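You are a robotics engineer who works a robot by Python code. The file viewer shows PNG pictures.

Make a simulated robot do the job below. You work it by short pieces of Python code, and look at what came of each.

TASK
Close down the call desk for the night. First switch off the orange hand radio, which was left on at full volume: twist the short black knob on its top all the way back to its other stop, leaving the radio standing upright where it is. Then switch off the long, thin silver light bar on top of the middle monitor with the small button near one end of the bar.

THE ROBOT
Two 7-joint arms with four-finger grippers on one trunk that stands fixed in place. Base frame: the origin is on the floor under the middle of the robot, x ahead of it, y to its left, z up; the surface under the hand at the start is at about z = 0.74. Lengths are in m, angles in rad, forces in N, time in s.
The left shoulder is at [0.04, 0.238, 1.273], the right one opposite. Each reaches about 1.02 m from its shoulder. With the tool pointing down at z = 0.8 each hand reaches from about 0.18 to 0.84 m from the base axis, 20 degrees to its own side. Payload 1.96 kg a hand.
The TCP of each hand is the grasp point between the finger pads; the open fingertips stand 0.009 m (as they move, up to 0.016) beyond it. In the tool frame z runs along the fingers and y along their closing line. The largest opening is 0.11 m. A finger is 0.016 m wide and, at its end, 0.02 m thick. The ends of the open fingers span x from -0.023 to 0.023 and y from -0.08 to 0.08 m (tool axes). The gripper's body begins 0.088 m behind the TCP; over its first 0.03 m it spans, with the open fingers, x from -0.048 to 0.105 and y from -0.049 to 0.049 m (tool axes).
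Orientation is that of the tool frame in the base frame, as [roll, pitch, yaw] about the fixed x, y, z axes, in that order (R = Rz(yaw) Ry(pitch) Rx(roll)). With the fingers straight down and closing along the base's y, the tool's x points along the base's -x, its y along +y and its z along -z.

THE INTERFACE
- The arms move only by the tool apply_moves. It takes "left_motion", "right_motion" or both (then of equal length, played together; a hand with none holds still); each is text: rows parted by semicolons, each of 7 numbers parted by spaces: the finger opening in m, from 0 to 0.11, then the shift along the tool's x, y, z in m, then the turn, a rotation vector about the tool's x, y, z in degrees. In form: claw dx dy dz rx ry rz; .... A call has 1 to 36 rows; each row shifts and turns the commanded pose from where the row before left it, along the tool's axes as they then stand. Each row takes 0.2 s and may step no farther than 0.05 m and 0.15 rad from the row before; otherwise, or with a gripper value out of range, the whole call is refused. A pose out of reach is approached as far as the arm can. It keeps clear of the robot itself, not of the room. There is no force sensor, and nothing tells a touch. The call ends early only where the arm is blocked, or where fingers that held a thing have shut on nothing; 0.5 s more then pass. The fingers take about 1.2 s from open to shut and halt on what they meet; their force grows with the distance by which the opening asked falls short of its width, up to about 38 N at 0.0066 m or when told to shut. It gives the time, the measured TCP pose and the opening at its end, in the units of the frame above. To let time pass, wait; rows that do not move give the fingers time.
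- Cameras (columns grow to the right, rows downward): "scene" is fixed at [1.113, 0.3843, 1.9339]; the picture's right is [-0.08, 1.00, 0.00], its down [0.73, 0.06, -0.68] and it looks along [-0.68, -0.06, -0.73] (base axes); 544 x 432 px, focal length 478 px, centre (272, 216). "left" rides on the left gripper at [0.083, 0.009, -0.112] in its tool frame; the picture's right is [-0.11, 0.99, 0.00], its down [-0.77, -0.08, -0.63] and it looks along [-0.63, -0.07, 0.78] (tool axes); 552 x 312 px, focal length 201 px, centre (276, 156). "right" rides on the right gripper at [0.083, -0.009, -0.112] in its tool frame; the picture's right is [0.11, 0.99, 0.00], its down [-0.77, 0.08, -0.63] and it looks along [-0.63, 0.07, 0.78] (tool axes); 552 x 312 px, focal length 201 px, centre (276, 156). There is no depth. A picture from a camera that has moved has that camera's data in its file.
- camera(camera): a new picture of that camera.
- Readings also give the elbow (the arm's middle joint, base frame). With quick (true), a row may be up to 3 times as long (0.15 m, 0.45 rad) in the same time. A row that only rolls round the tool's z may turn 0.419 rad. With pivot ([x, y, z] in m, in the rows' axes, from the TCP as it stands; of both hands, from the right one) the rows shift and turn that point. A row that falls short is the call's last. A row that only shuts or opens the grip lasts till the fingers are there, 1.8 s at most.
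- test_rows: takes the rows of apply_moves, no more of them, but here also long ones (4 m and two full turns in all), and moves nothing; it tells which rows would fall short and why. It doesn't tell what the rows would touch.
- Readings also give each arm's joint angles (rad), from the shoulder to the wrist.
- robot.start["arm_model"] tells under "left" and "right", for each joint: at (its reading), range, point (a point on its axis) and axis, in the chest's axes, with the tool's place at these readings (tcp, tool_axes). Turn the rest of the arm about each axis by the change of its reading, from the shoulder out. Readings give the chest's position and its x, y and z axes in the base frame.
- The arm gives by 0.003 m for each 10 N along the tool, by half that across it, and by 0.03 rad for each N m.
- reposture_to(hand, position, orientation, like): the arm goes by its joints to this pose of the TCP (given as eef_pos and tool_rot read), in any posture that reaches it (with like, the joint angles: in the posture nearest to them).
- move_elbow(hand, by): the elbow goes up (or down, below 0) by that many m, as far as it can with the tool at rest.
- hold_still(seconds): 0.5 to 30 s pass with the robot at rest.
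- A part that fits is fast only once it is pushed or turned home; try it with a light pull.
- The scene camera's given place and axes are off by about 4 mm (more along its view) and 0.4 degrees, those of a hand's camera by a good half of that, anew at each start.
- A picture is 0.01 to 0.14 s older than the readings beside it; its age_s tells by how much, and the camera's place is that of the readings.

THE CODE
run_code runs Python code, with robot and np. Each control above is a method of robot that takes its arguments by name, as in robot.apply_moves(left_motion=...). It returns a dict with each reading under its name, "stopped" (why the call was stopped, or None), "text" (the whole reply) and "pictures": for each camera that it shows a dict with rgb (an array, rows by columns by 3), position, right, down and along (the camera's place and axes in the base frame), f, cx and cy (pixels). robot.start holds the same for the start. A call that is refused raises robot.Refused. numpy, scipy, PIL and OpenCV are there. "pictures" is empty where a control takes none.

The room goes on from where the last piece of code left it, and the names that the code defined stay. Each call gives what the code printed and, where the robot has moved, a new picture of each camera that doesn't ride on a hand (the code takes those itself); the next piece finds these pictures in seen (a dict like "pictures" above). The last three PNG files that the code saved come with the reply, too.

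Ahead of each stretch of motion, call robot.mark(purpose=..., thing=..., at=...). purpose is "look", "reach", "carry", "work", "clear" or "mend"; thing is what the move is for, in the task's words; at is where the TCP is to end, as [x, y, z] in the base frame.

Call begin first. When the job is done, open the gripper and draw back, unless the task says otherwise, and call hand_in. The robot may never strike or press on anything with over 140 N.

Request:
begin()

```text
The code runs in /workdir/runs/start0.
time: 0.0
left_eef_pos: [0.4683, 0.489, 1.4954]
left_tool_rot: [-3.14, 0.003, -2.7]
left_finger_gap: 0.11
left_joint angles: [2.361, -0.171, 1.536, 1.29, -0.119, 2.463, 1.363]
left_elbow: [0.3499, 0.1947, 1.5838]
right_eef_pos: [0.5279, 0.0004, 1.509]
right_tool_rot: [-3.141, 0.002, -2.701]
right_finger_gap: 0.11
right_joint angles: [2.339, 0.119, -1.585, 1.059, -1.984, 2.618, 2.698]
right_elbow: [0.3583, -0.258, 1.5772]
chest position: [0.0001, -0.0008, 1.2736]
chest axes: [[1.0, 0.0, 0.0], [0.0, 1.0, 0.0], [0.0, 0.0, 1.0]]
at 0 s; pictures: scene
```

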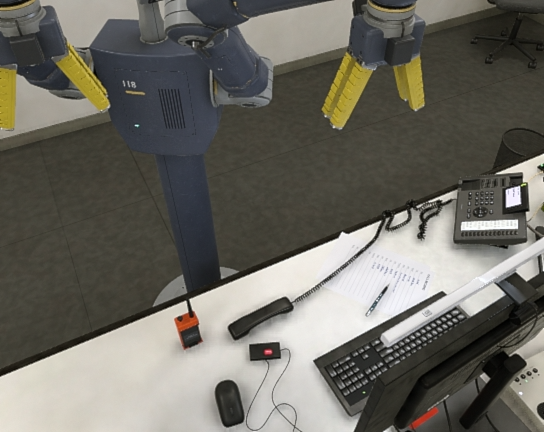

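```python
from PIL import Image
import cv2
print(robot.start.keys())
print(robot.start['arm_model'])
P={}
for c in ['scene','left','right']:
    r=robot.camera(camera=c)
    p=r['pictures'][c]; P[c]=p
    print(c,{k:v for k,v in p.items() if k!='rgb'})
    Image.fromarray(p['rgb']).resize((p['rgb'].shape[1]*3,p['rgb'].shape[0]*3),Image.LANCZOS).save(c+'.png')
print(r['text'])
```

```text
dict_keys(['stopped', 'text', 'time', 'left_eef_pos', 'left_tool_rot', 'left_finger_gap', 'left_joint angles', 'left_elbow', 'right_eef_pos', 'right_tool_rot', 'right_finger_gap', 'right_joint angles', 'right_elbow', 'chest position', 'chest axes', 'pictures', 'arm_model'])
{'left': {'at': [2.36108, -0.17157, 1.53554, 1.2898, -0.11921, 2.46196, 1.36328], 'range': [[-1.15192, 2.96706], [-0.40143, 2.56563], [-2.56563, 2.56563], [0.03491, 2.51327], [-2.86234, 2.86234], [-2.86234, 2.86234], [-3.00197, 3.00197]], 'point': [[0.04, 0.1611, 0.0], [0.04, 0.2383, 0.0], [0.1321, 0.2156, 0.0929], [0.35, 0.1954, 0.3146], [0.4023, 0.2797, 0.3723], [0.4686, 0.4896, 0.4504], [0.4686, 0.4897, 0.3954]], 'axis': [[0.0, -1.0, 0.0], [-0.7105, 0.0, 0.7037], [-0.6934, 0.1707, -0.7001], [-0.7143, -0.0347, 0.699], [-0.2836, -0.8987, -0.3344], [-0.6901, -0.5243, 0.4988], [-0.0011, -0.0012, 1.0]], 'slides': [False, False, False, False, False, False, False], 'tcp': [0.4688, 0.4899, 0.2225], 'tool_axes': [[-0.9039, -0.4278, -0.0015], [-0.4278, 0.9039, 0.0006], [0.0011, 0.0012, -1.0]]}, 'right': {'at': [2.33804, 0.11938, -1.58546, 1.05872, -1.98479, 2.61817, 2.69898], 'range': [[-1.15192, 2.96706], [-0.40143, 2.56563], [-2.56563, 2.56563], [0.03491, 2.51327], [-2.86234, 2.86234], [-2.86234, 2.86234], [-3.00197, 3.00197]], 'point': [[0.04, -0.1611, 0.0], [0.04, -0.2383, 0.0], [0.1349, -0.2541, 0.0915], [0.3595, -0.2582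, 0.3074], [0.4262, -0.189, 0.3701], [0.5275, -0.0005, 0.4637], [0.5275, -0.0004, 0.4087]], 'axis': [[0.0, -1.0, 0.0], [0.6941, 0.0, -0.7199], [0.7147, -0.1191, 0.6892], [-0.6928, 0.0145, 0.721], [0.4338, 0.8071, 0.4006], [0.0016, 0.8666, -0.4991], [0.0007, 0.0013, -1.0]], 'slides': [False, False, False, False, False, False, False], 'tcp': [0.5277, -0.0002, 0.2358], 'tool_axes': [[-0.9043, -0.4269, -0.0012], [-0.4269, 0.9043, 0.0008], [0.0007, 0.0013, -1.0]]}}
scene {'position': array([1.113 , 0.3843, 1.9339]), 'right': array([-0.0843,  0.9964,  0.    ]), 'down': array([ 0.7265,  0.0614, -0.6844]), 'along': array([-0.682 , -0.0577, -0.7291]), 'f': 477.5, 'cx': 272.0, 'cy': 216.0, 'age_s': 0.023}
left {'position': array([0.3903, 0.4631, 1.6072]), 'right': array([-0.3284,  0.9446,  0.0019]), 'down': array([0.7333, 0.2537, 0.6308]), 'along': array([ 0.5954,  0.2085, -0.776 ]), 'f': 200.8, 'cx': 276.0, 'cy': 156.0, 'age_s': 0.022}
right {'position': array([ 0.4558, -0.0437,  1.6207]), 'right': array([-5.204e-01,  8.540e-01, -1.000e-04]), 'down': array([0.6626, 0.4039, 0.6307]), 'along': array([ 0.5386,  0.3281, -0.776 ]), 'f': 200.8, 'cx': 276.0, 'cy': 156.0, 'age_s': 0.027}
taken
at 0 s; pictures: scene.png, left.png, right.png
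```

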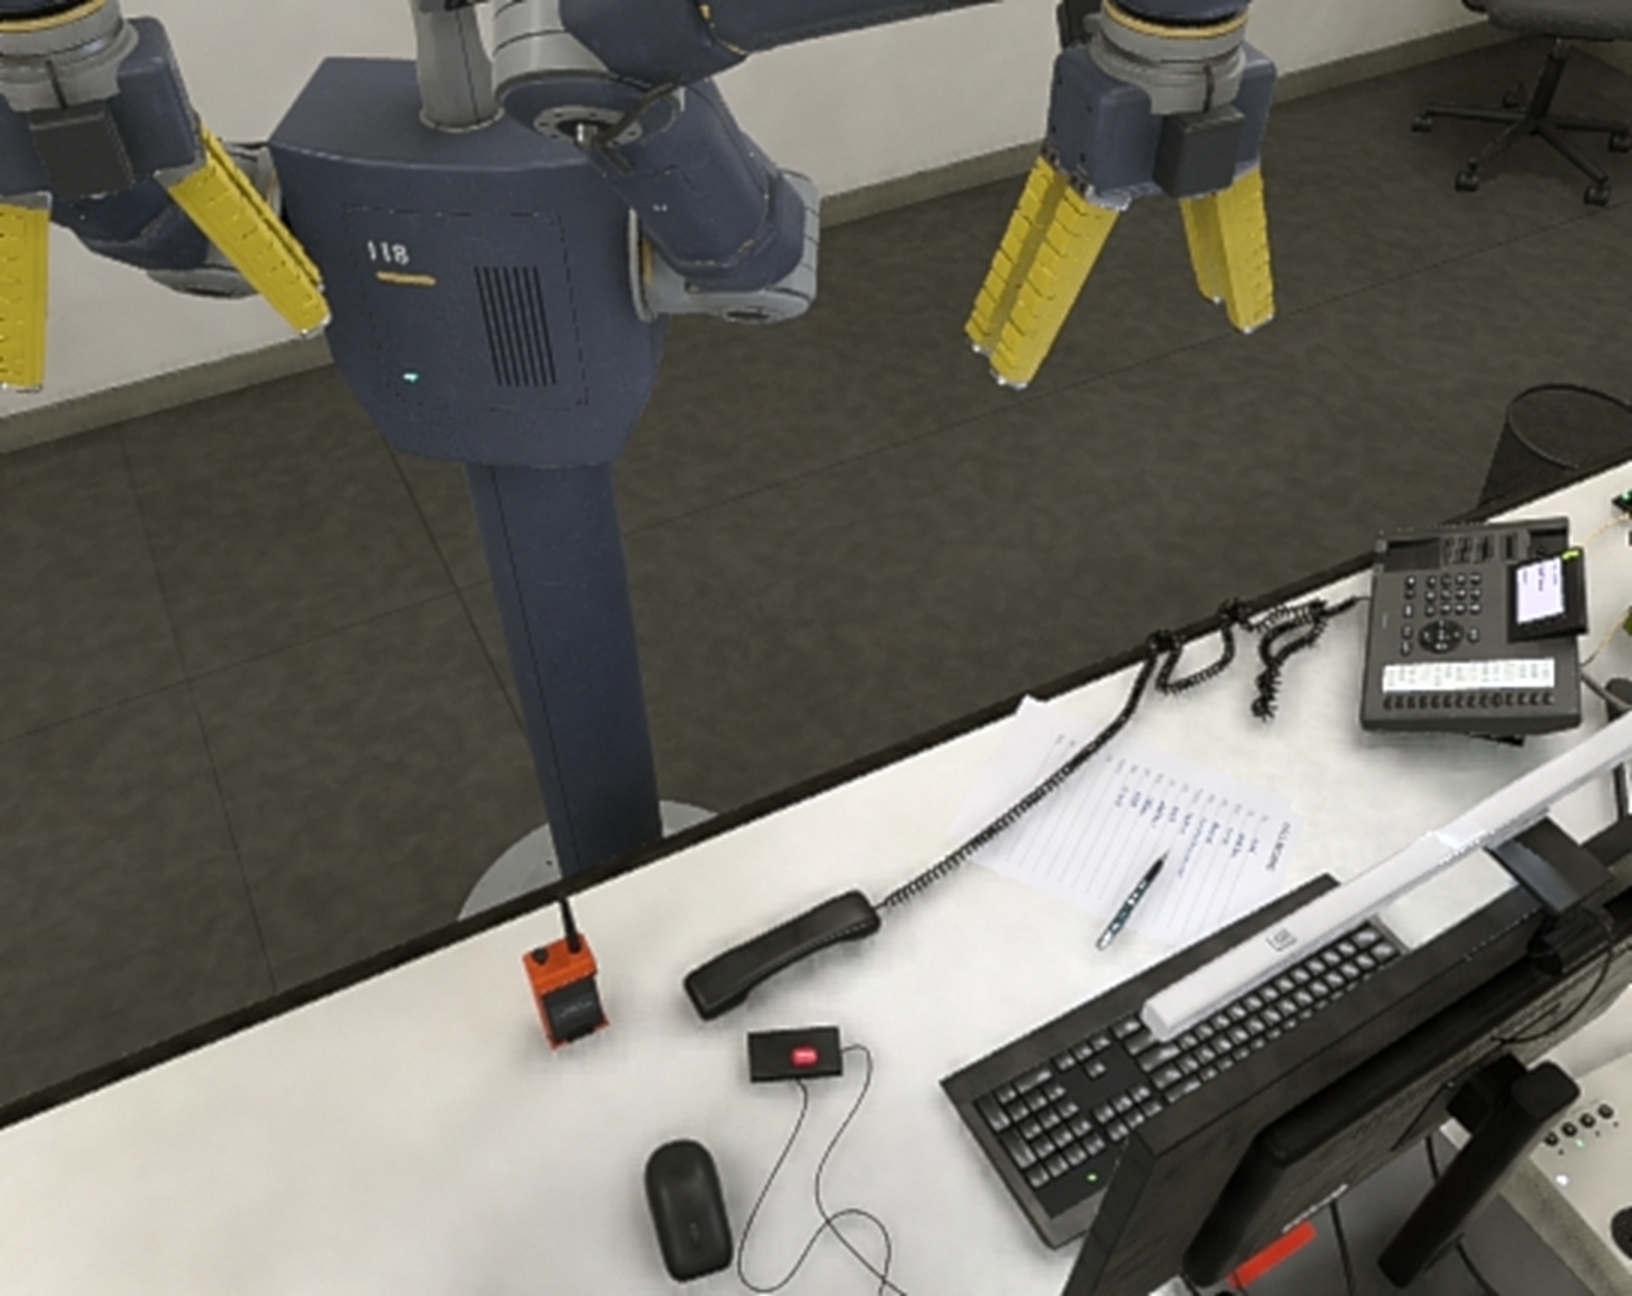

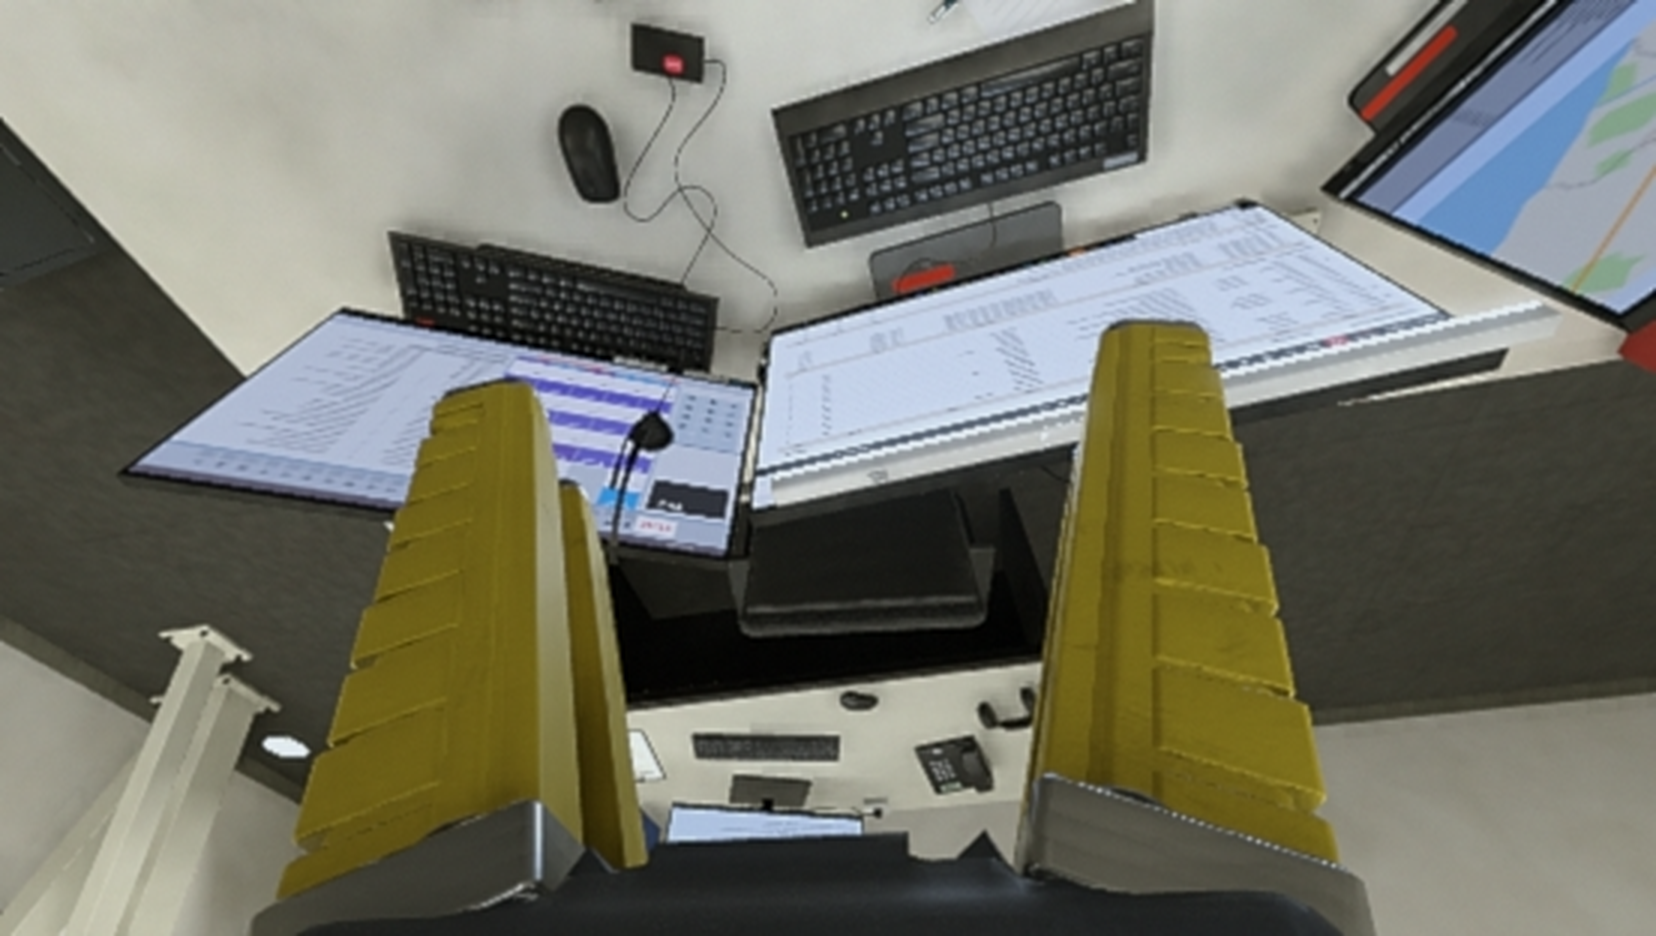

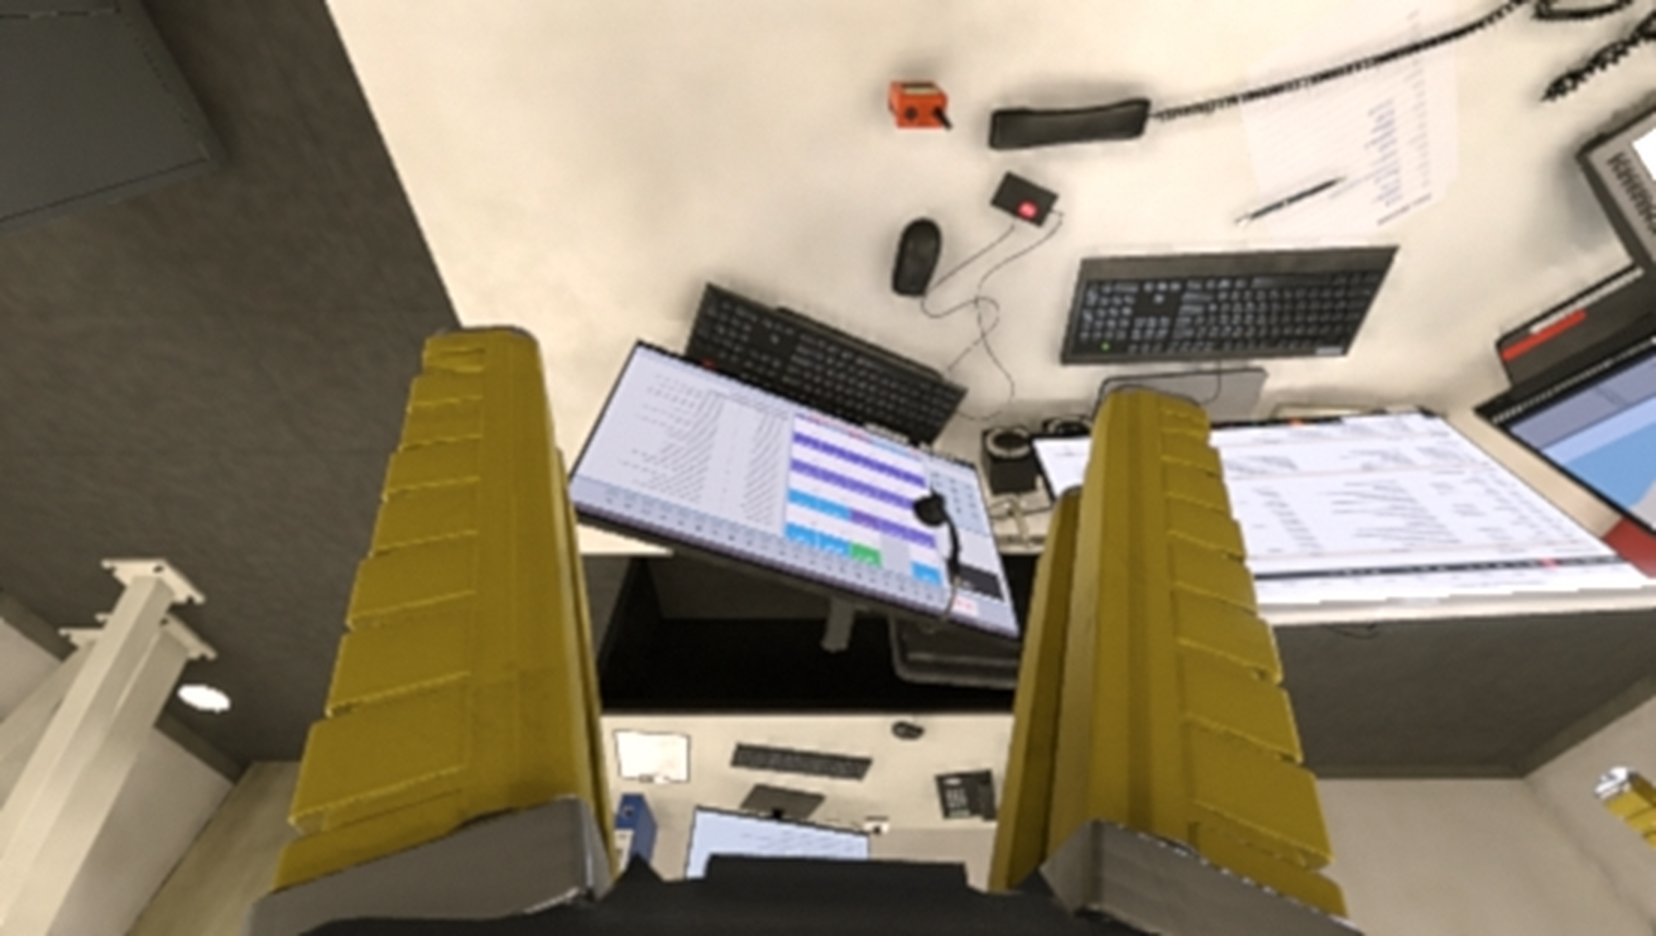

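```python
from scipy.spatial.transform import Rotation as Rot
from PIL import ImageDraw
def ray(p,u,v):
    d=np.array(p['along'])+np.array(p['right'])*(u-p['cx'])/p['f']+np.array(p['down'])*(v-p['cy'])/p['f']
    return np.array(p['position']),d/np.linalg.norm(d)
def onz(p,u,v,z):
    o,d=ray(p,u,v); return o+d*(z-o[2])/d[2]
def proj(p,X):
    d=np.array(X)-p['position']; z=d@p['along']
    return np.array([p['cx']+p['f']*(d@p['right'])/z,p['cy']+p['f']*(d@p['down'])/z])
def tri(obs):
    A=np.zeros((3,3));b=np.zeros(3)
    for p,u,v in obs:
        o,d=ray(p,u,v);M=np.eye(3)-np.outer(d,d);A+=M;b+=M@o
    X=np.linalg.solve(A,b)
    return X,[np.round(proj(p,X)-[u,v],1) for p,u,v in obs]
def crop(p,u0,v0,u1,v1,s,name,pts=None,grid=10,gamma=1.0):
    rgb=p['rgb'] if isinstance(p,dict) else p
    if gamma!=1: rgb=(255*(rgb/255.)**gamma).astype(np.uint8)
    im=Image.fromarray(rgb).crop((u0,v0,u1,v1)).resize(((u1-u0)*s,(v1-v0)*s),Image.BICUBIC)
    d=ImageDraw.Draw(im)
    # continuous coordinates: pixel i covers [i,i+1)
    if grid:
        for u in range((u0//grid+1)*grid,u1,grid):
            d.line([((u-u0)*s,0),((u-u0)*s,8)],fill=(0,255,255));d.text(((u-u0)*s+2,8),str(u),fill=(0,160,255))
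        for v in range((v0//grid+1)*grid,v1,grid):
            d.line([(0,(v-v0)*s),(8,(v-v0)*s)],fill=(0,255,255));d.text((10,(v-v0)*s-5),str(v),fill=(0,160,255))
    if pts is not None:
        for q in pts:
            x,y=(q[0]-u0)*s,(q[1]-v0)*s
            d.ellipse([x-2,y-2,x+2,y+2],outline=(0,255,0))
    im.save(name)
def avg(c,n=8):
    ps=[robot.camera(camera=c)['pictures'][c] for i in range(n)]
    p=dict(ps[-1]); p['rgb']=np.mean([q['rgb'].astype(float) for q in ps],0).round().astype(np.uint8)
    return p
for c in P: P[c]=avg(c)
crop(P['scene'],160,285,225,360,14,'a.png')
crop(P['right'],280,12,335,57,18,'b.png')
crop(P['scene'],370,270,500,360,9,'c.png')
print(robot.camera(camera='scene').keys())
```

```text
dict_keys(['stopped', 'text', 'taken', 'pictures'])
at 0 s; pictures: a.png, b.png, c.png
```

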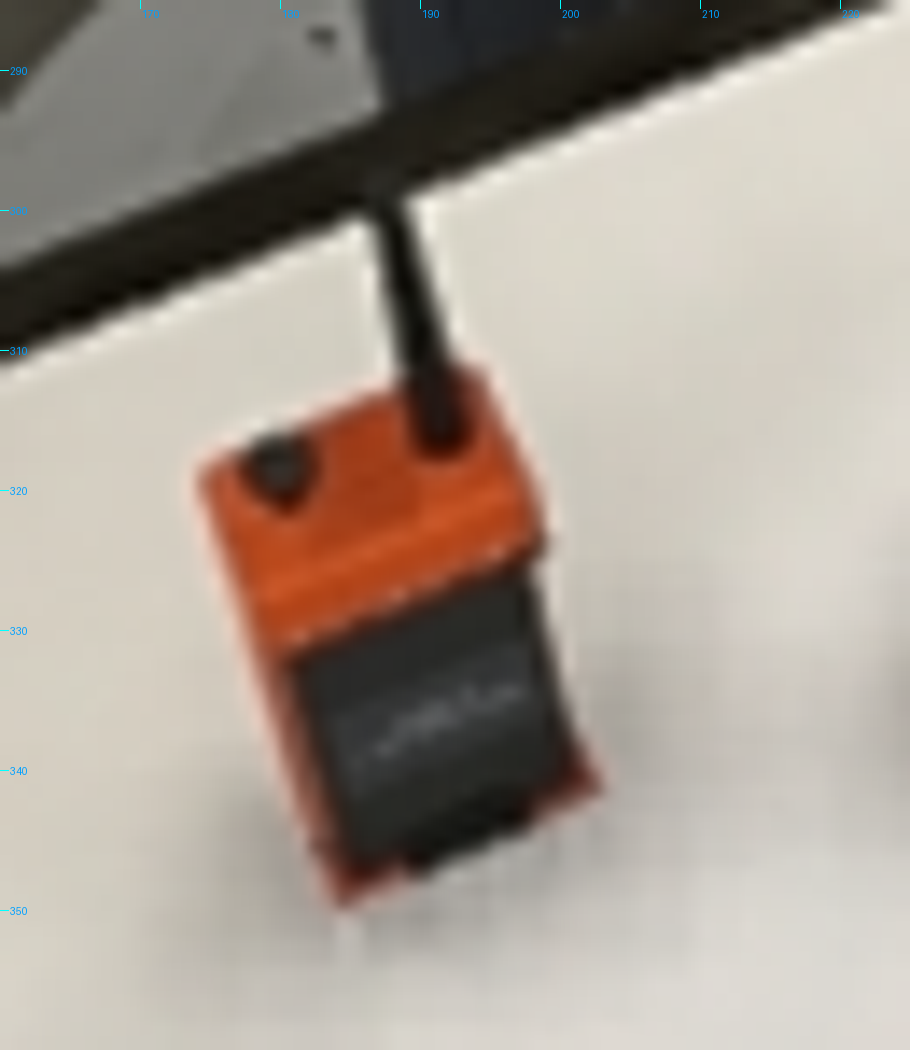

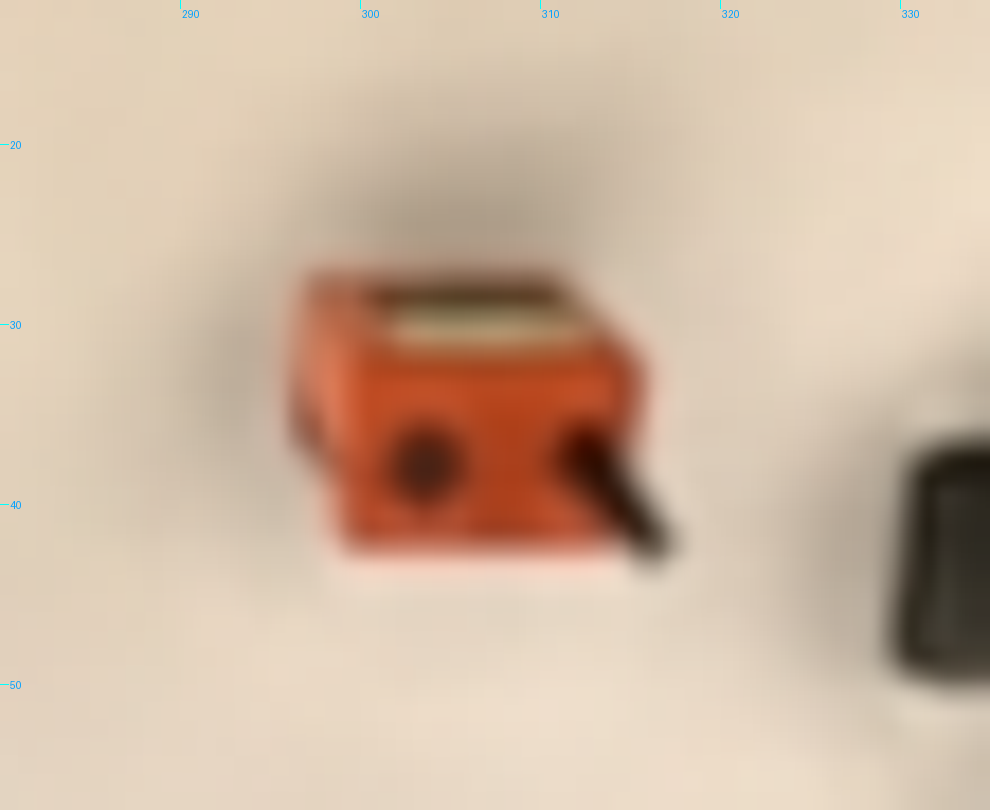

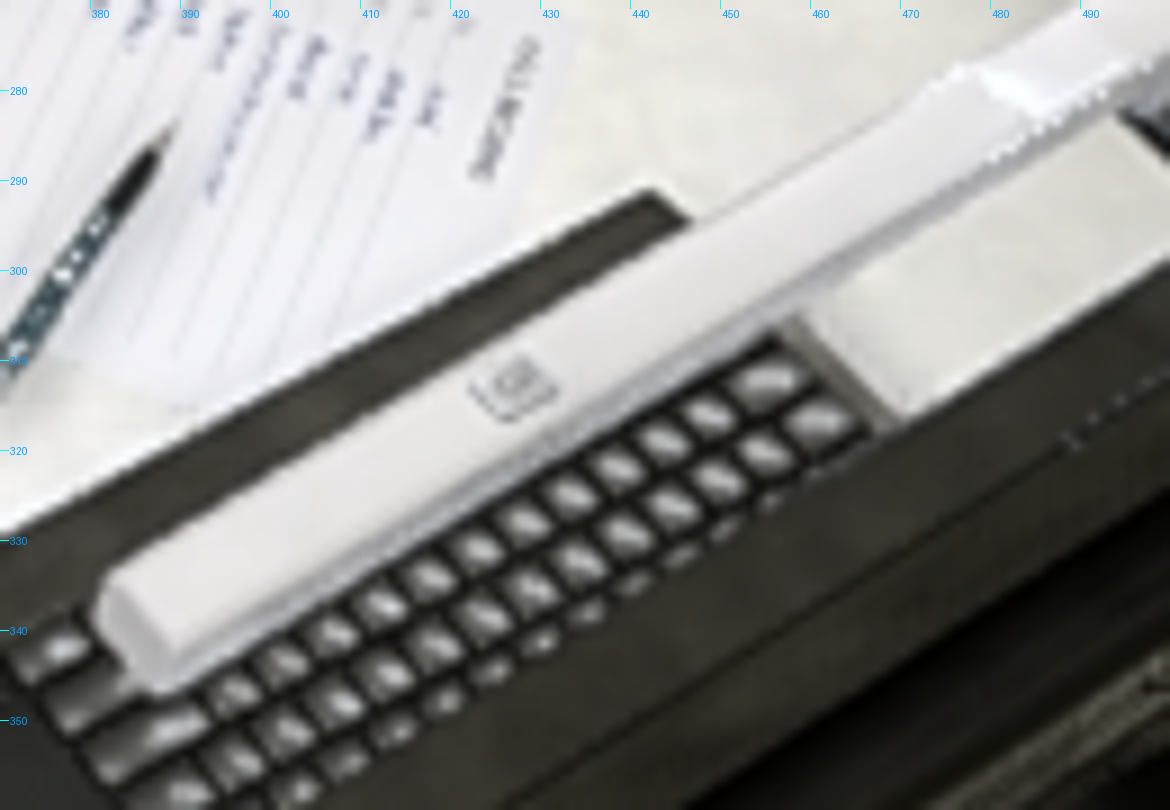

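```python
S,L,R=P['scene'],P['left'],P['right']
np.set_printoptions(precision=4,suppress=True)
print('knob top',tri([(S,179.9,318.2),(R,303.9,38.2)]))
print('ant base',tri([(S,191.5,316),(R,312.3,37.3)]))
print('ant top',tri([(S,187.3,297.5),(R,316.3,42.3)]))
print('top corners')
for a,b in [((174,318.5),(299.5,32.5)),((194.3,311),(315.8,32.3)),((198,319.5),(314.8,42.5)),((177.5,327.3),(299,42.7))]:
    print(tri([(S,*a),(R,*b)]))
print('bottom',onz(S,184.3,350,.74),onz(S,203.2,341.5,.74),onz(R,297,27,.74),onz(R,311,27,.74))
print('red', tri([(S,268,351.7),(R,342.7,70),(L,224.3,21.3)]))
crop(L,245,135,335,180,12,'a.png')
crop(L,400,80,530,145,9,'b.png')
crop(S,410,298,445,328,25,'c.png',grid=5)
```

```text
knob top (array([0.503 , 0.0958, 0.8816]), [array([-1.8,  1. ]), array([ 1.6, -0.1])])
ant base (array([0.4873, 0.1203, 0.8691]), [array([-1.9,  1.1]), array([ 1.7, -0.1])])
ant top (array([0.4873, 0.1205, 0.9533]), [array([-2. ,  1.2]), array([ 1.9, -0.1])])
top corners
(array([0.498 , 0.0771, 0.8689]), [array([-2. ,  1.1]), array([ 1.8, -0.1])])
(array([0.4699, 0.1229, 0.8645]), [array([-2.1,  1.3]), array([ 2. , -0.1])])
(array([0.4947, 0.1378, 0.8662]), [array([-2.1,  1.2]), array([ 1.9, -0.1])])
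(array([0.5226, 0.0921, 0.8702]), [array([-2.,  1.]), array([ 1.6, -0.1])])
bottom [0.5134 0.0947 0.74  ] [0.484  0.1411 0.74  ] [0.4994 0.0741 0.74  ] [0.4724 0.1185 0.74  ]
red (array([0.5199, 0.3191, 0.7703]), [array([-1.7,  1.7]), array([1.5, 0.3]), array([-0.3, -0.6])])
at 0 s; pictures: a.png, b.png, c.png
```

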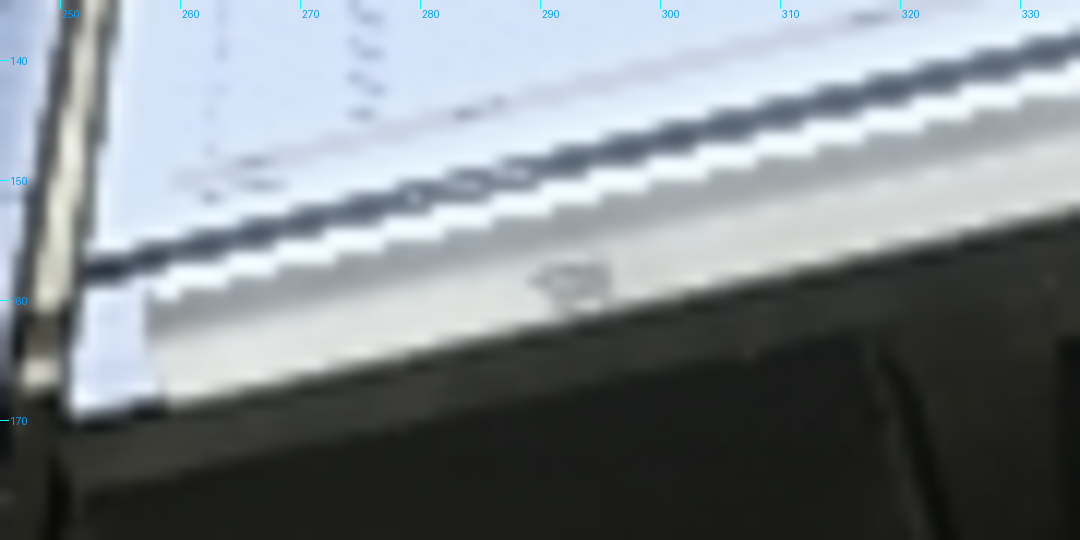

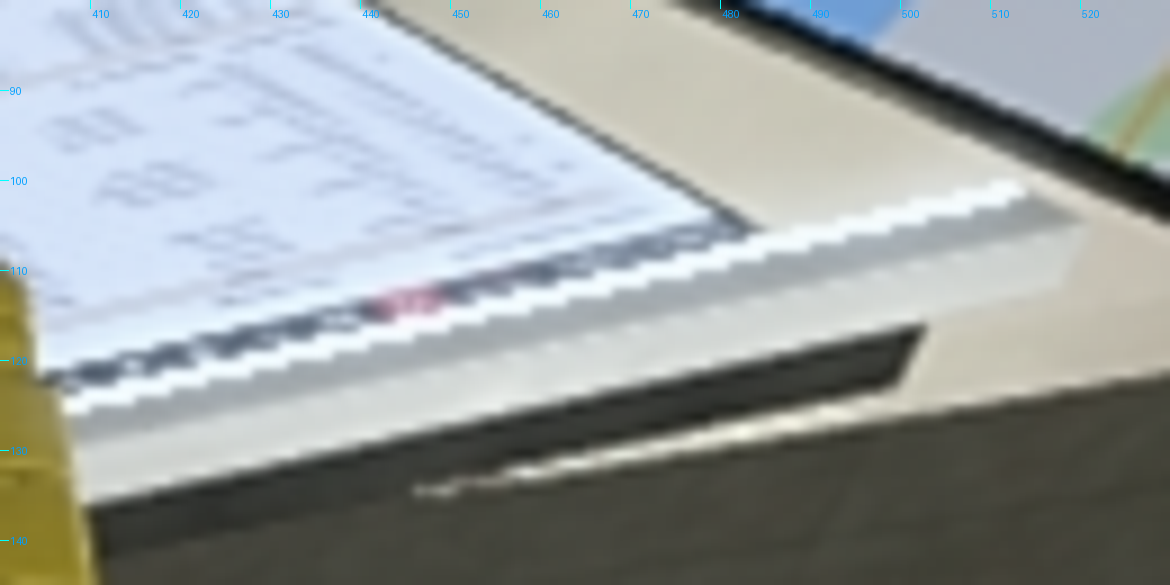

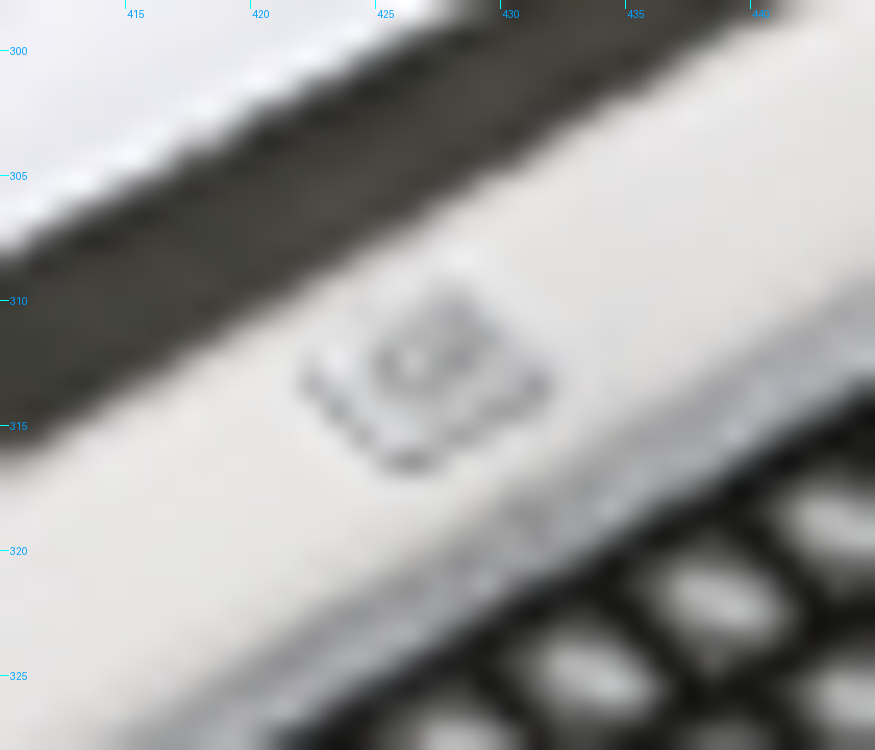

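```python
print('button',tri([(S,427,312.3),(L,292.8,158)]))
print('bar end',tri([(S,381.8,333.3),(L,257,163.5)]),tri([(S,389.3,342.5),(L,258.5,169.3)]))
def pose(r,h):
    return np.array(r[h+'_eef_pos']),Rot.from_euler('xyz',r[h+'_tool_rot']).as_matrix()
st=robot.start
pL,RL=pose(st,'left');pR,RR=pose(st,'right')
pts=[[x,y,0.009] for x in(-.023,-.007,.007,.023) for y in(-.08,-.055,.055,.08)]
crop(S,305,0,445,140,8,'a.png',[proj(S,pL+RL@np.array(q)) for q in pts])
crop(L,80,90,460,312,4,'b.png',[proj(L,pL+RL@np.array(q)) for q in pts],grid=20,gamma=.7)
crop(S,0,0,125,140,8,'c.png',[proj(S,pR+RR@np.array(q)) for q in pts])
```

```text
button (array([0.6642, 0.6037, 1.2415]), [array([-1.6,  0.2]), array([1. , 0.5])])
bar end (array([0.709 , 0.5271, 1.2406]), [array([-0.9, -0. ]), array([0.5, 0.2])]) (array([0.7254, 0.5365, 1.2419]), [array([-1.5, -0. ]), array([0.8, 0.4])])
at 0 s; pictures: a.png, b.png, c.png
```

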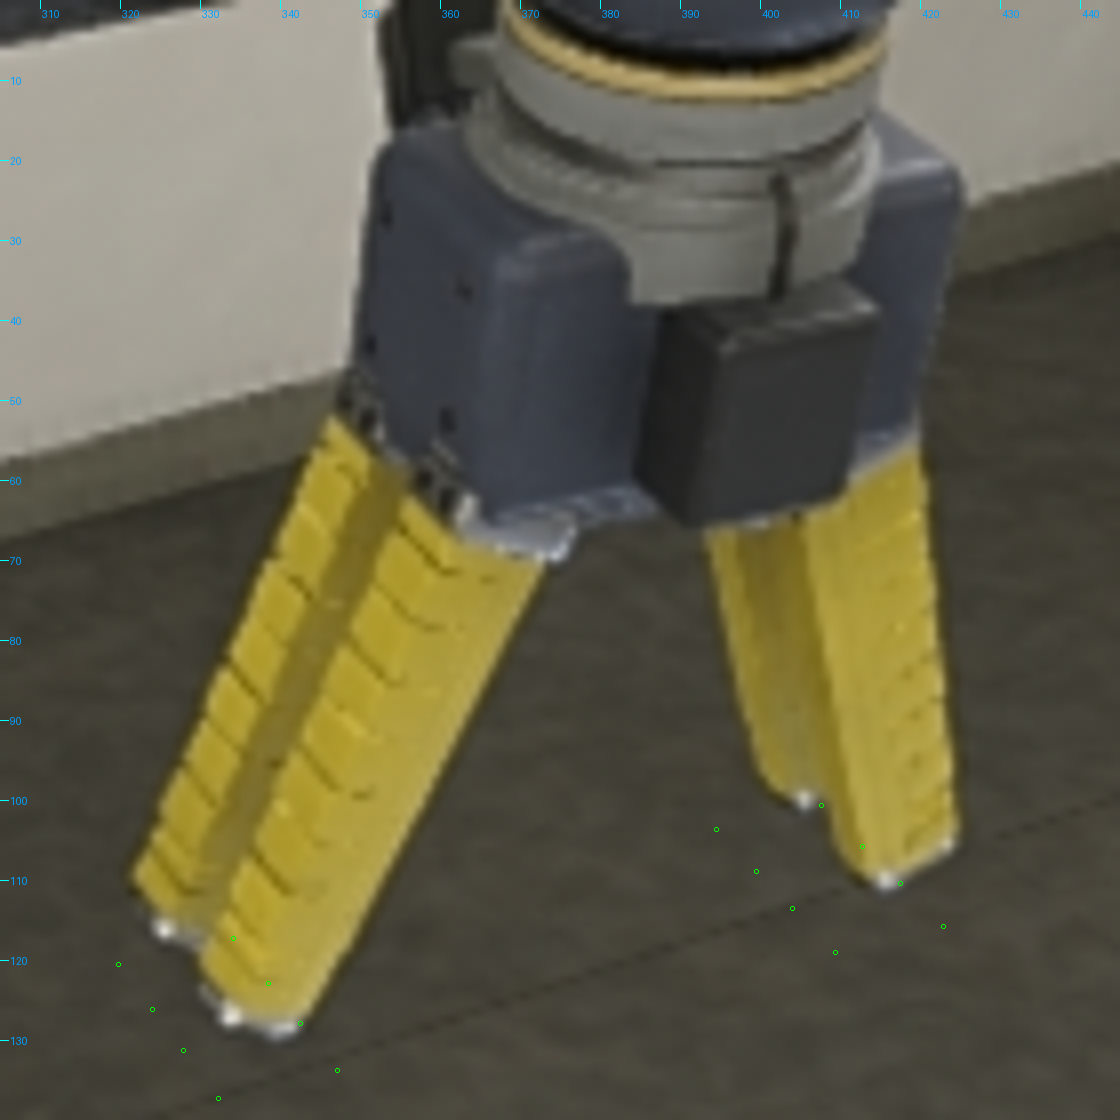

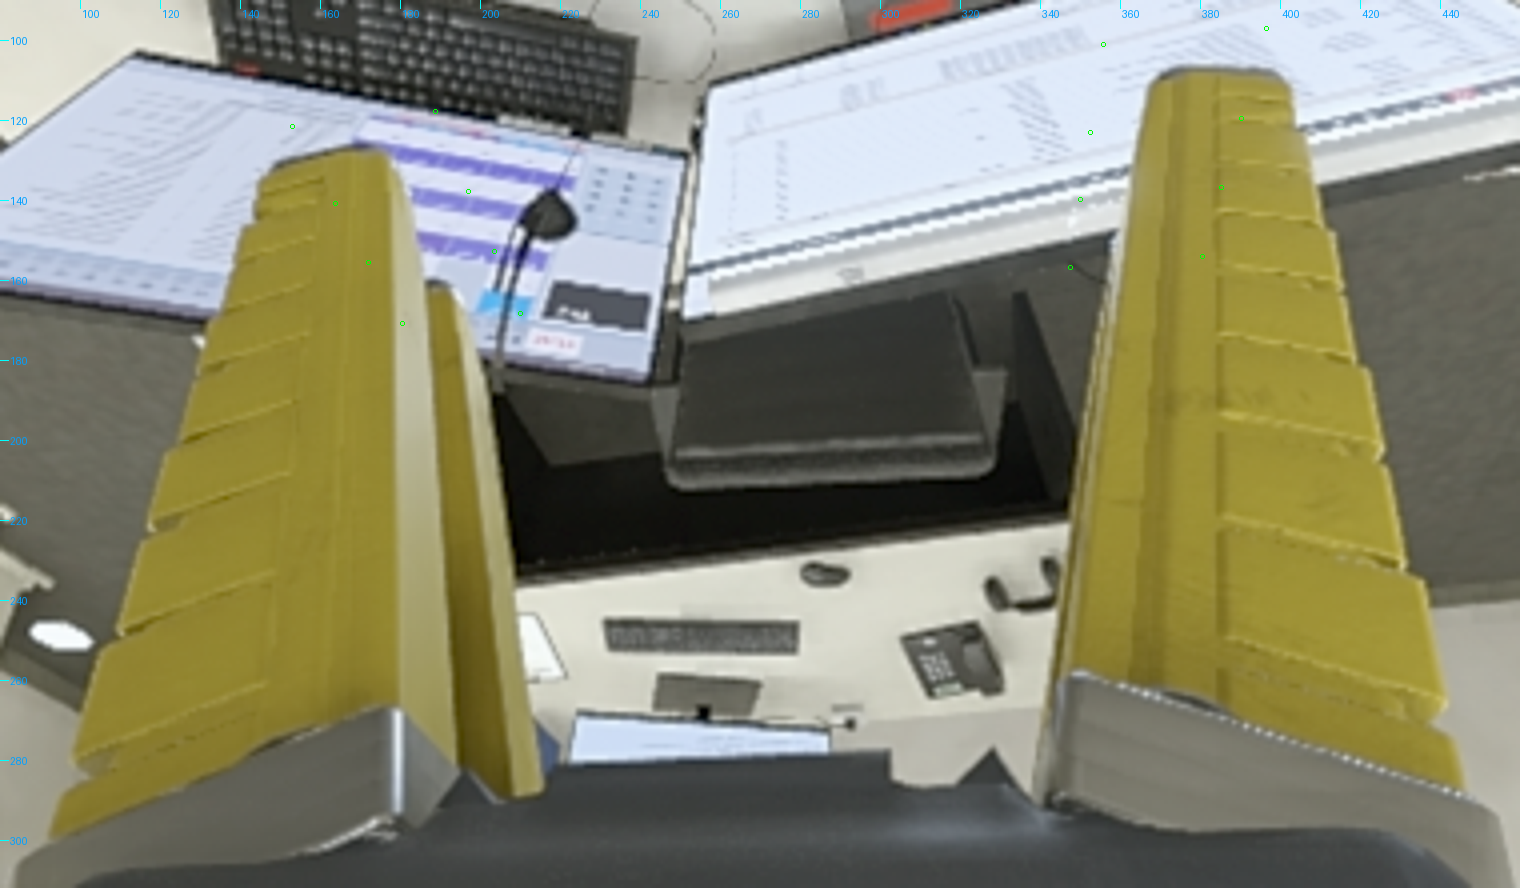

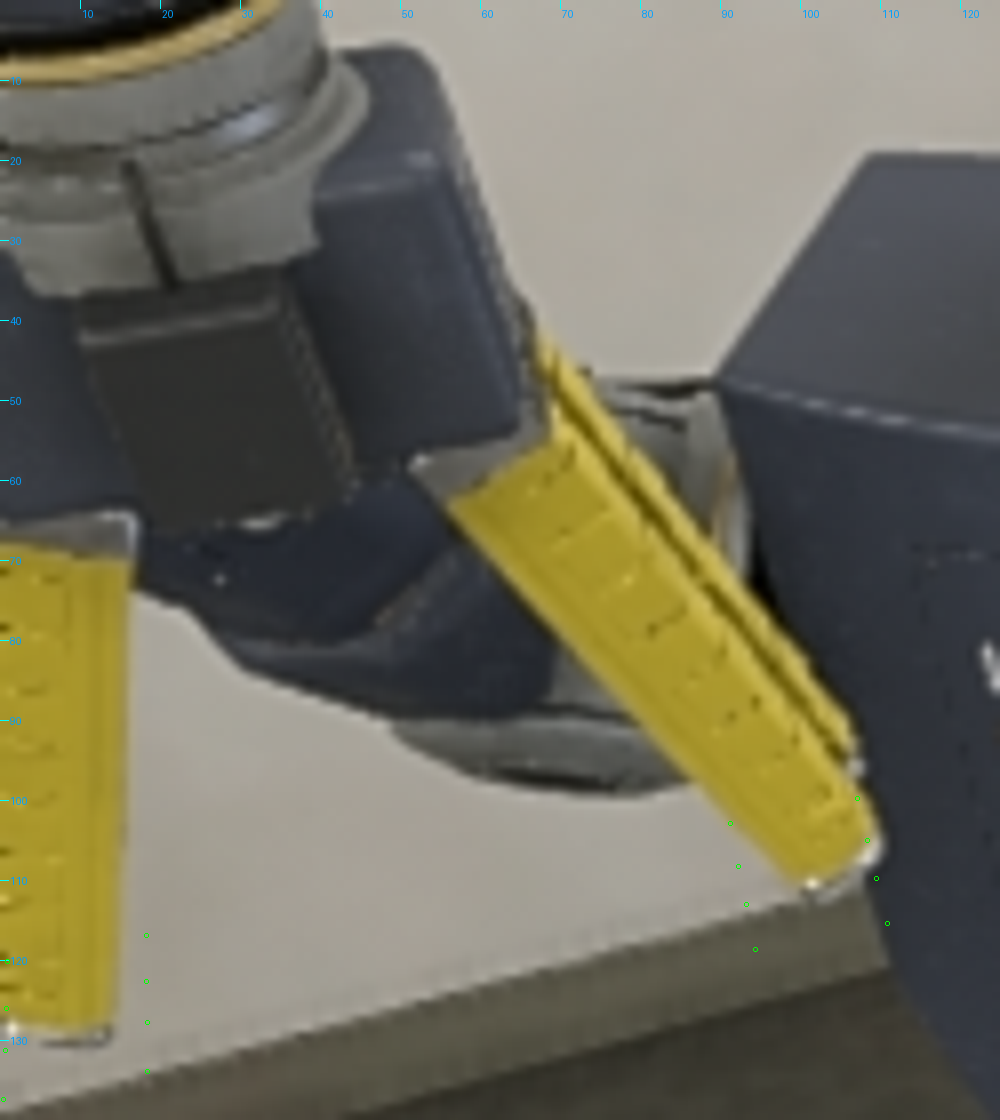

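```python
from scipy.optimize import least_squares
AM=st['arm_model'];CH=np.array(st['chest position'])
def fk(h,q):
    m=AM[h];Rm=np.eye(3);t=np.zeros(3);pts=[]
    for i in range(7):
        a=np.array(m['axis'][i]);a=a/np.linalg.norm(a);p=np.array(m['point'][i])
        pts.append(Rm@p+t+CH)
        Ri=Rot.from_rotvec(a*(q[i]-m['at'][i])).as_matrix()
        t=t+Rm@(p-Ri@p);Rm=Rm@Ri
    return Rm@np.array(m['tcp'])+t+CH,Rm@np.array(m['tool_axes']).T,pts
def ik(h,p,Rt,q0,w=0.01):
    lo,hi=np.array(AM[h]['range']).T
    def f(q):
        a,b,_=fk(h,q);return np.r_[(a-p)*10,Rot.from_matrix(b@Rt.T).as_rotvec()*3,w*(q-q0)]
    s=least_squares(f,np.clip(q0,lo+1e-4,hi-1e-4),bounds=(lo,hi));return s.x,np.linalg.norm(s.fun[:6])
def Rdown(az,tilt=0):
    # tool x toward azimuth az; tilt>0: the hand's body leans to tool -x
    a=np.radians(az);x=np.array([np.cos(a),np.sin(a),0]);z=np.array([0,0,-1.]);y=np.cross(z,x)
    return np.c_[x,y,z]@Rot.from_euler('y',tilt,degrees=True).as_matrix()
def rows_from(poses,p0,R0):
    out=[]
    for g,p,Rm in poses:
        d=R0.T@(p-p0);rv=Rot.from_matrix(R0.T@Rm).as_rotvec(degrees=True)
        out.append('%.4f %.5f %.5f %.5f %.4f %.4f %.4f'%(g,*d,*rv));p0,R0=p,Rm
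    return '; '.join(out)
def line(p0,R0,g0,p1,R1,g1,n,ease=False):
    rv=Rot.from_matrix(R1@R0.T).as_rotvec();o=[]
    for i in range(1,n+1):
        s=i/n
        if ease: s=0.5*s+0.5*(3*s*s-2*s**3)
        o.append((g0+(g1-g0)*s,p0+(p1-p0)*s,Rot.from_rotvec(rv*s).as_matrix()@R0))
    return o
K=np.array([.503,.096,.882])
for h,p0,R0 in(('left',pL,RL),('right',pR,RR)):
    ps=line(p0,R0,.11,K+[0,0,.15],Rdown(120),.05,8)+line(K+[0,0,.15],Rdown(120),.05,K,Rdown(65),.05,4)+line(K,Rdown(65),.05,K,Rdown(180),.05,4)
    q=np.array(st[h+'_joint angles'])
    for g,p,Rm in ps:
        q,e=ik(h,p,Rm,q);print(h,p,np.round(q,2),round(e,3),fk(h,q)[2][3])
    print(robot.test_rows(**{h+'_motion':rows_from(ps,p0,R0)})['text'])
```

```text
left [0.4726 0.4399 1.4375] [ 2.29 -0.32  1.54  1.53  0.04  2.31  1.24] 0.0 [0.3639 0.1305 1.5575]
left [0.477  0.3907 1.3796] [ 1.95 -0.4   1.17  1.71 -0.09  2.75  0.52] 0.0 [0.4243 0.0927 1.4419]
left [0.4813 0.3416 1.3216] [ 1.82 -0.4   1.13  1.79 -0.1   2.86  0.2 ] 0.457 [0.4431 0.0922 1.3893]
left [0.4857 0.2925 1.2637] [ 1.72 -0.4   1.16  1.83 -0.02  2.86  0.02] 0.952 [0.4525 0.0926 1.3502]
left [0.49   0.2434 1.2058] [ 1.65 -0.4   1.24  1.83  0.07  2.86 -0.12] 1.432 [0.4574 0.0934 1.3183]
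left [0.4943 0.1942 1.1479] [ 1.6  -0.4   1.35  1.73  0.17  2.86 -0.19] 1.88 [0.4597 0.0943 1.2925]
left [0.4987 0.1451 1.0899] [ 1.51 -0.4   1.39  1.42  0.31  2.86 -0.04] 2.26 [0.4597 0.0946 1.2522]
left [0.503 0.096 1.032] [ 0.38 -0.4  -0.1   2.06  1.31  2.86  0.63] 1.523 [0.2213 0.0616 0.9087]
left [0.503  0.096  0.9945] [ 0.35 -0.4  -0.08  2.03  1.33  2.86  0.4 ] 1.29 [0.211  0.0621 0.9036]
left [0.503 0.096 0.957] [ 0.33 -0.4  -0.06  2.    1.34  2.86  0.16] 1.051 [0.203  0.0626 0.8997]
left [0.503  0.096  0.9195] [ 0.31 -0.4  -0.04  1.96  1.36  2.86 -0.07] 0.809 [0.1969 0.0633 0.8968]
left [0.503 0.096 0.882] [ 0.3  -0.4  -0.02  1.91  1.37  2.86 -0.31] 0.562 [0.1925 0.064  0.8947]
left [0.503 0.096 0.882] [ 0.3  -0.4  -0.02  1.91  1.37  2.86  0.19] 0.562 [0.1925 0.064  0.8947]
left [0.503 0.096 0.882] [ 0.3  -0.4  -0.02  1.91  1.37  2.86  0.7 ] 0.562 [0.1925 0.064  0.8947]
left [0.503 0.096 0.882] [ 0.3  -0.4  -0.02  1.91  1.37  2.86  1.2 ] 0.562 [0.1925 0.064  0.8947]
left [0.503 0.096 0.882] [ 0.3  -0.4  -0.02  1.91  1.37  2.86  1.7 ] 0.562 [0.1925 0.064  0.8947]
left hand would fall short: row 2, 3, 4, 5, 6, 7, 8, 9, 10, 11, 12, 13, 14, 15, 16 (row 2: the arm would meet the robot's body; short by 0.019 m and 0.052 rad; another posture of the arm reaches the last pose)
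right [0.5248 0.0123 1.4494] [ 2.13  0.14 -1.32  1.25 -2.28  2.73  3.  ] 0.0 [ 0.412  -0.27    1.5138]
right [0.5217 0.0243 1.3897] [ 2.01  0.1  -1.26  1.25 -2.51  2.86  3.  ] 0.372 [ 0.4375 -0.2526  1.4707]
right [0.5186 0.0362 1.3301] [ 1.95  0.04 -1.33  1.13 -2.56  2.86  3.  ] 0.893 [ 0.4489 -0.2232  1.4455]
right [0.5154 0.0482 1.2705] [ 1.9  -0.07 -1.41  0.92 -2.6   2.86  3.  ] 1.36 [ 0.4544 -0.1744  1.419 ]
right [0.5123 0.0602 1.2109] [ 1.89 -0.4  -1.8   0.31 -2.39  2.86  3.  ] 1.694 [ 0.4172 -0.0366  1.3908]
right [0.5092 0.0721 1.1513] [ 1.72 -0.4  -1.4   0.2  -2.86  2.86  3.  ] 1.889 [ 0.4294 -0.0362  1.3389]
right [0.5061 0.084  1.0916] [ 1.63 -0.4  -1.42  0.08 -2.86  2.86  3.  ] 2.134 [ 0.4336 -0.0361  1.3036]
right [0.503 0.096 1.032] [ 1.55 -0.4  -1.45  0.03 -2.86  2.86  3.  ] 2.436 [ 0.4346 -0.036   1.2674]
right [0.503  0.096  0.9945] [ 1.49 -0.4  -1.5   0.03 -2.86  2.86  3.  ] 2.854 [ 0.4335 -0.0358  1.2443]
right [0.503 0.096 0.957] [ 1.44 -0.39 -1.53  0.03 -2.86  2.86  3.  ] 3.37 [ 0.4338 -0.0407  1.2222]
right [0.503  0.096  0.9195] [ 1.38 -0.32 -1.49  0.03 -2.86  2.86  3.  ] 3.924 [ 0.4426 -0.0683  1.1973]
right [0.503 0.096 0.882] [ 1.31 -0.24 -1.42  0.03 -2.86  2.86  3.  ] 4.486 [ 0.4487 -0.1001  1.1702]
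right [0.503 0.096 0.882] [ 1.34 -0.37 -1.53  0.03 -2.86  2.86  3.  ] 3.422 [ 0.4301 -0.0472  1.1837]
right [0.503 0.096 0.882] [ 1.34 -0.4  -1.52  0.03 -2.86  2.86  3.  ] 2.621 [ 0.4249 -0.0358  1.1866]
right [0.503 0.096 0.882] [ 1.28 -0.4  -1.14  0.13 -2.86  2.37  3.  ] 2.1 [ 0.423  -0.0385  1.1731]
right [0.503 0.096 0.882] [ 1.09 -0.06 -1.16  1.09 -2.86  2.41  3.  ] 1.451 [ 0.4356 -0.1807  1.0808]
right hand would fall short: row 2, 3, 4, 5, 6, 7, 8, 9, 10, 11, 12, 13, 14, 15, 16 (row 2: joint 6, 7 at its end (1 is at the shoulder); short by 0.039 m and 0.122 rad; another posture of the arm reaches the last pose)
at 0 s; pictures: scene
```

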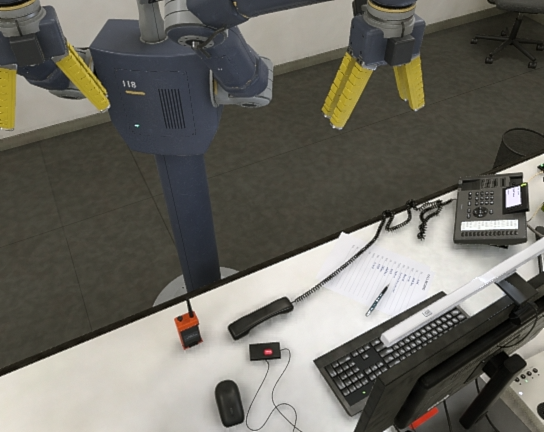

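```python
rng=np.random.default_rng(0)
def sols(h,p,Rm,n=80):
    lo,hi=np.array(AM[h]['range']).T;o=[]
    for i in range(n):
        q,e=ik(h,p,Rm,rng.uniform(lo,hi),w=1e-4)
        if e<1e-3:o.append(q)
    return o
for h in('left','right'):
    o=sols(h,K,Rdown(122))
    o.sort(key=lambda q:(np.sign(q[5]),q[2]))
    print(h,st[h+'_joint angles'])
    for q in o[::2]: print(np.round(q,2),fk(h,q)[2][3])
```

```text
left [2.361, -0.171, 1.536, 1.29, -0.119, 2.463, 1.363]
[ 1.76  0.33 -2.32  1.92  1.79 -1.02  0.81] [0.4636 0.3561 1.3331]
[ 1.43  0.5  -1.83  1.92  1.79 -1.56  0.92] [0.4387 0.4208 1.2069]
[ 1.2   0.52 -1.52  1.92  1.82 -1.88  0.99] [0.4133 0.4286 1.1283]
[ 1.05  0.5  -1.32  1.92  1.85 -2.11  1.04] [0.3935 0.4216 1.0783]
[ 1.    0.49 -1.26  1.92  1.87 -2.17  1.06] [0.3874 0.4178 1.0643]
[ 0.85  0.43 -1.04  1.92  1.95 -2.47  1.16] [0.3613 0.3946 1.0108]
[ 0.75  0.37 -0.91  1.92  2.06 -2.72  1.29] [0.3434 0.3726 0.9792]
[ 1.91  0.16 -2.57  1.92 -1.67  0.69 -2.79] [0.4643 0.2894 1.3931]
[ 1.89  0.19 -2.52  1.92 -1.71  0.75 -2.8 ] [0.465  0.3027 1.3836]
[ 1.74  0.35 -2.28  1.92 -1.93  1.06 -2.9 ] [0.4626 0.3637 1.3239]
[ 1.27  0.52 -1.62  1.92 -2.44  1.78  3.  ] [0.4221 0.4286 1.1535]
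[ 1.27  0.52 -1.62  1.92 -2.44  1.78  3.  ] [0.4221 0.4286 1.1535]
[ 1.14  0.52 -1.45  1.92 -2.59  1.96  2.86] [0.4064 0.4273 1.1102]
[ 1.    0.49 -1.26  1.92 -2.8   2.18  2.68] [0.3868 0.4175 1.0631]
[ 0.97  0.48 -1.22  1.92 -2.85  2.23  2.63] [0.3823 0.4143 1.0532]
[ 0.97  0.48 -1.21  1.92 -2.86  2.24  2.62] [0.3818 0.4139 1.0521]
[ 0.72  0.34 -0.86  1.92  2.71  2.85  1.94] [0.3369 0.3634 0.9686]
right [2.339, 0.119, -1.585, 1.059, -1.984, 2.618, 2.698]
[ 1.93 -0.31 -2.57  1.62  2.35 -0.63  2.55] [ 0.4394 -0.0879  1.3948]
[ 1.75 -0.1  -2.27  1.62  2.03 -1.    2.86] [ 0.4744 -0.1677  1.3306]
[ 1.71 -0.07 -2.22  1.62  2.   -1.07  2.9 ] [ 0.4779 -0.1799  1.3156]
[ 1.56  0.02 -2.01  1.62  1.92 -1.34  3.  ] [ 0.483  -0.2161  1.2556]
[ 1.56  0.02 -2.01  1.62  1.92 -1.34  3.  ] [ 0.483  -0.2161  1.2555]
[ 0.95  0.04 -1.2   1.62  1.84 -2.4  -3.  ] [ 0.4073 -0.2244  1.0248]
[ 0.95  0.04 -1.2   1.62  1.84 -2.41 -3.  ] [ 0.4067 -0.2239  1.0239]
[ 1.93 -0.31 -2.57  1.62 -1.12  0.63 -0.91] [ 0.4394 -0.0878  1.3948]
[ 1.64 -0.03 -2.12  1.62 -1.85  1.2  -0.85] [ 0.4819 -0.199   1.2875]
[ 1.58  0.01 -2.04  1.62 -1.95  1.3  -0.88] [ 0.483  -0.2119  1.2641]
[ 1.5   0.04 -1.93  1.62 -2.07  1.44 -0.94] [ 0.4818 -0.2258  1.2324]
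[ 1.32  0.08 -1.69  1.62 -2.36  1.74 -1.1 ] [ 0.4691 -0.2436  1.16  ]
[ 1.07  0.07 -1.37  1.62 -2.82  2.16 -1.43] [ 0.4332 -0.2392  1.0677]
[ 1.06  0.07 -1.35  1.62 -2.85  2.18 -1.45] [ 0.431  -0.2381  1.0634]
[ 0.85 -0.01 -1.07  1.62  2.86  2.62 -1.94] [ 0.3833 -0.2062  0.9942]
[ 0.84 -0.02 -1.05  1.62  2.82  2.65 -1.98] [ 0.3801 -0.2035  0.9906]
at 0 s; pictures: none, as the robot has not moved
```

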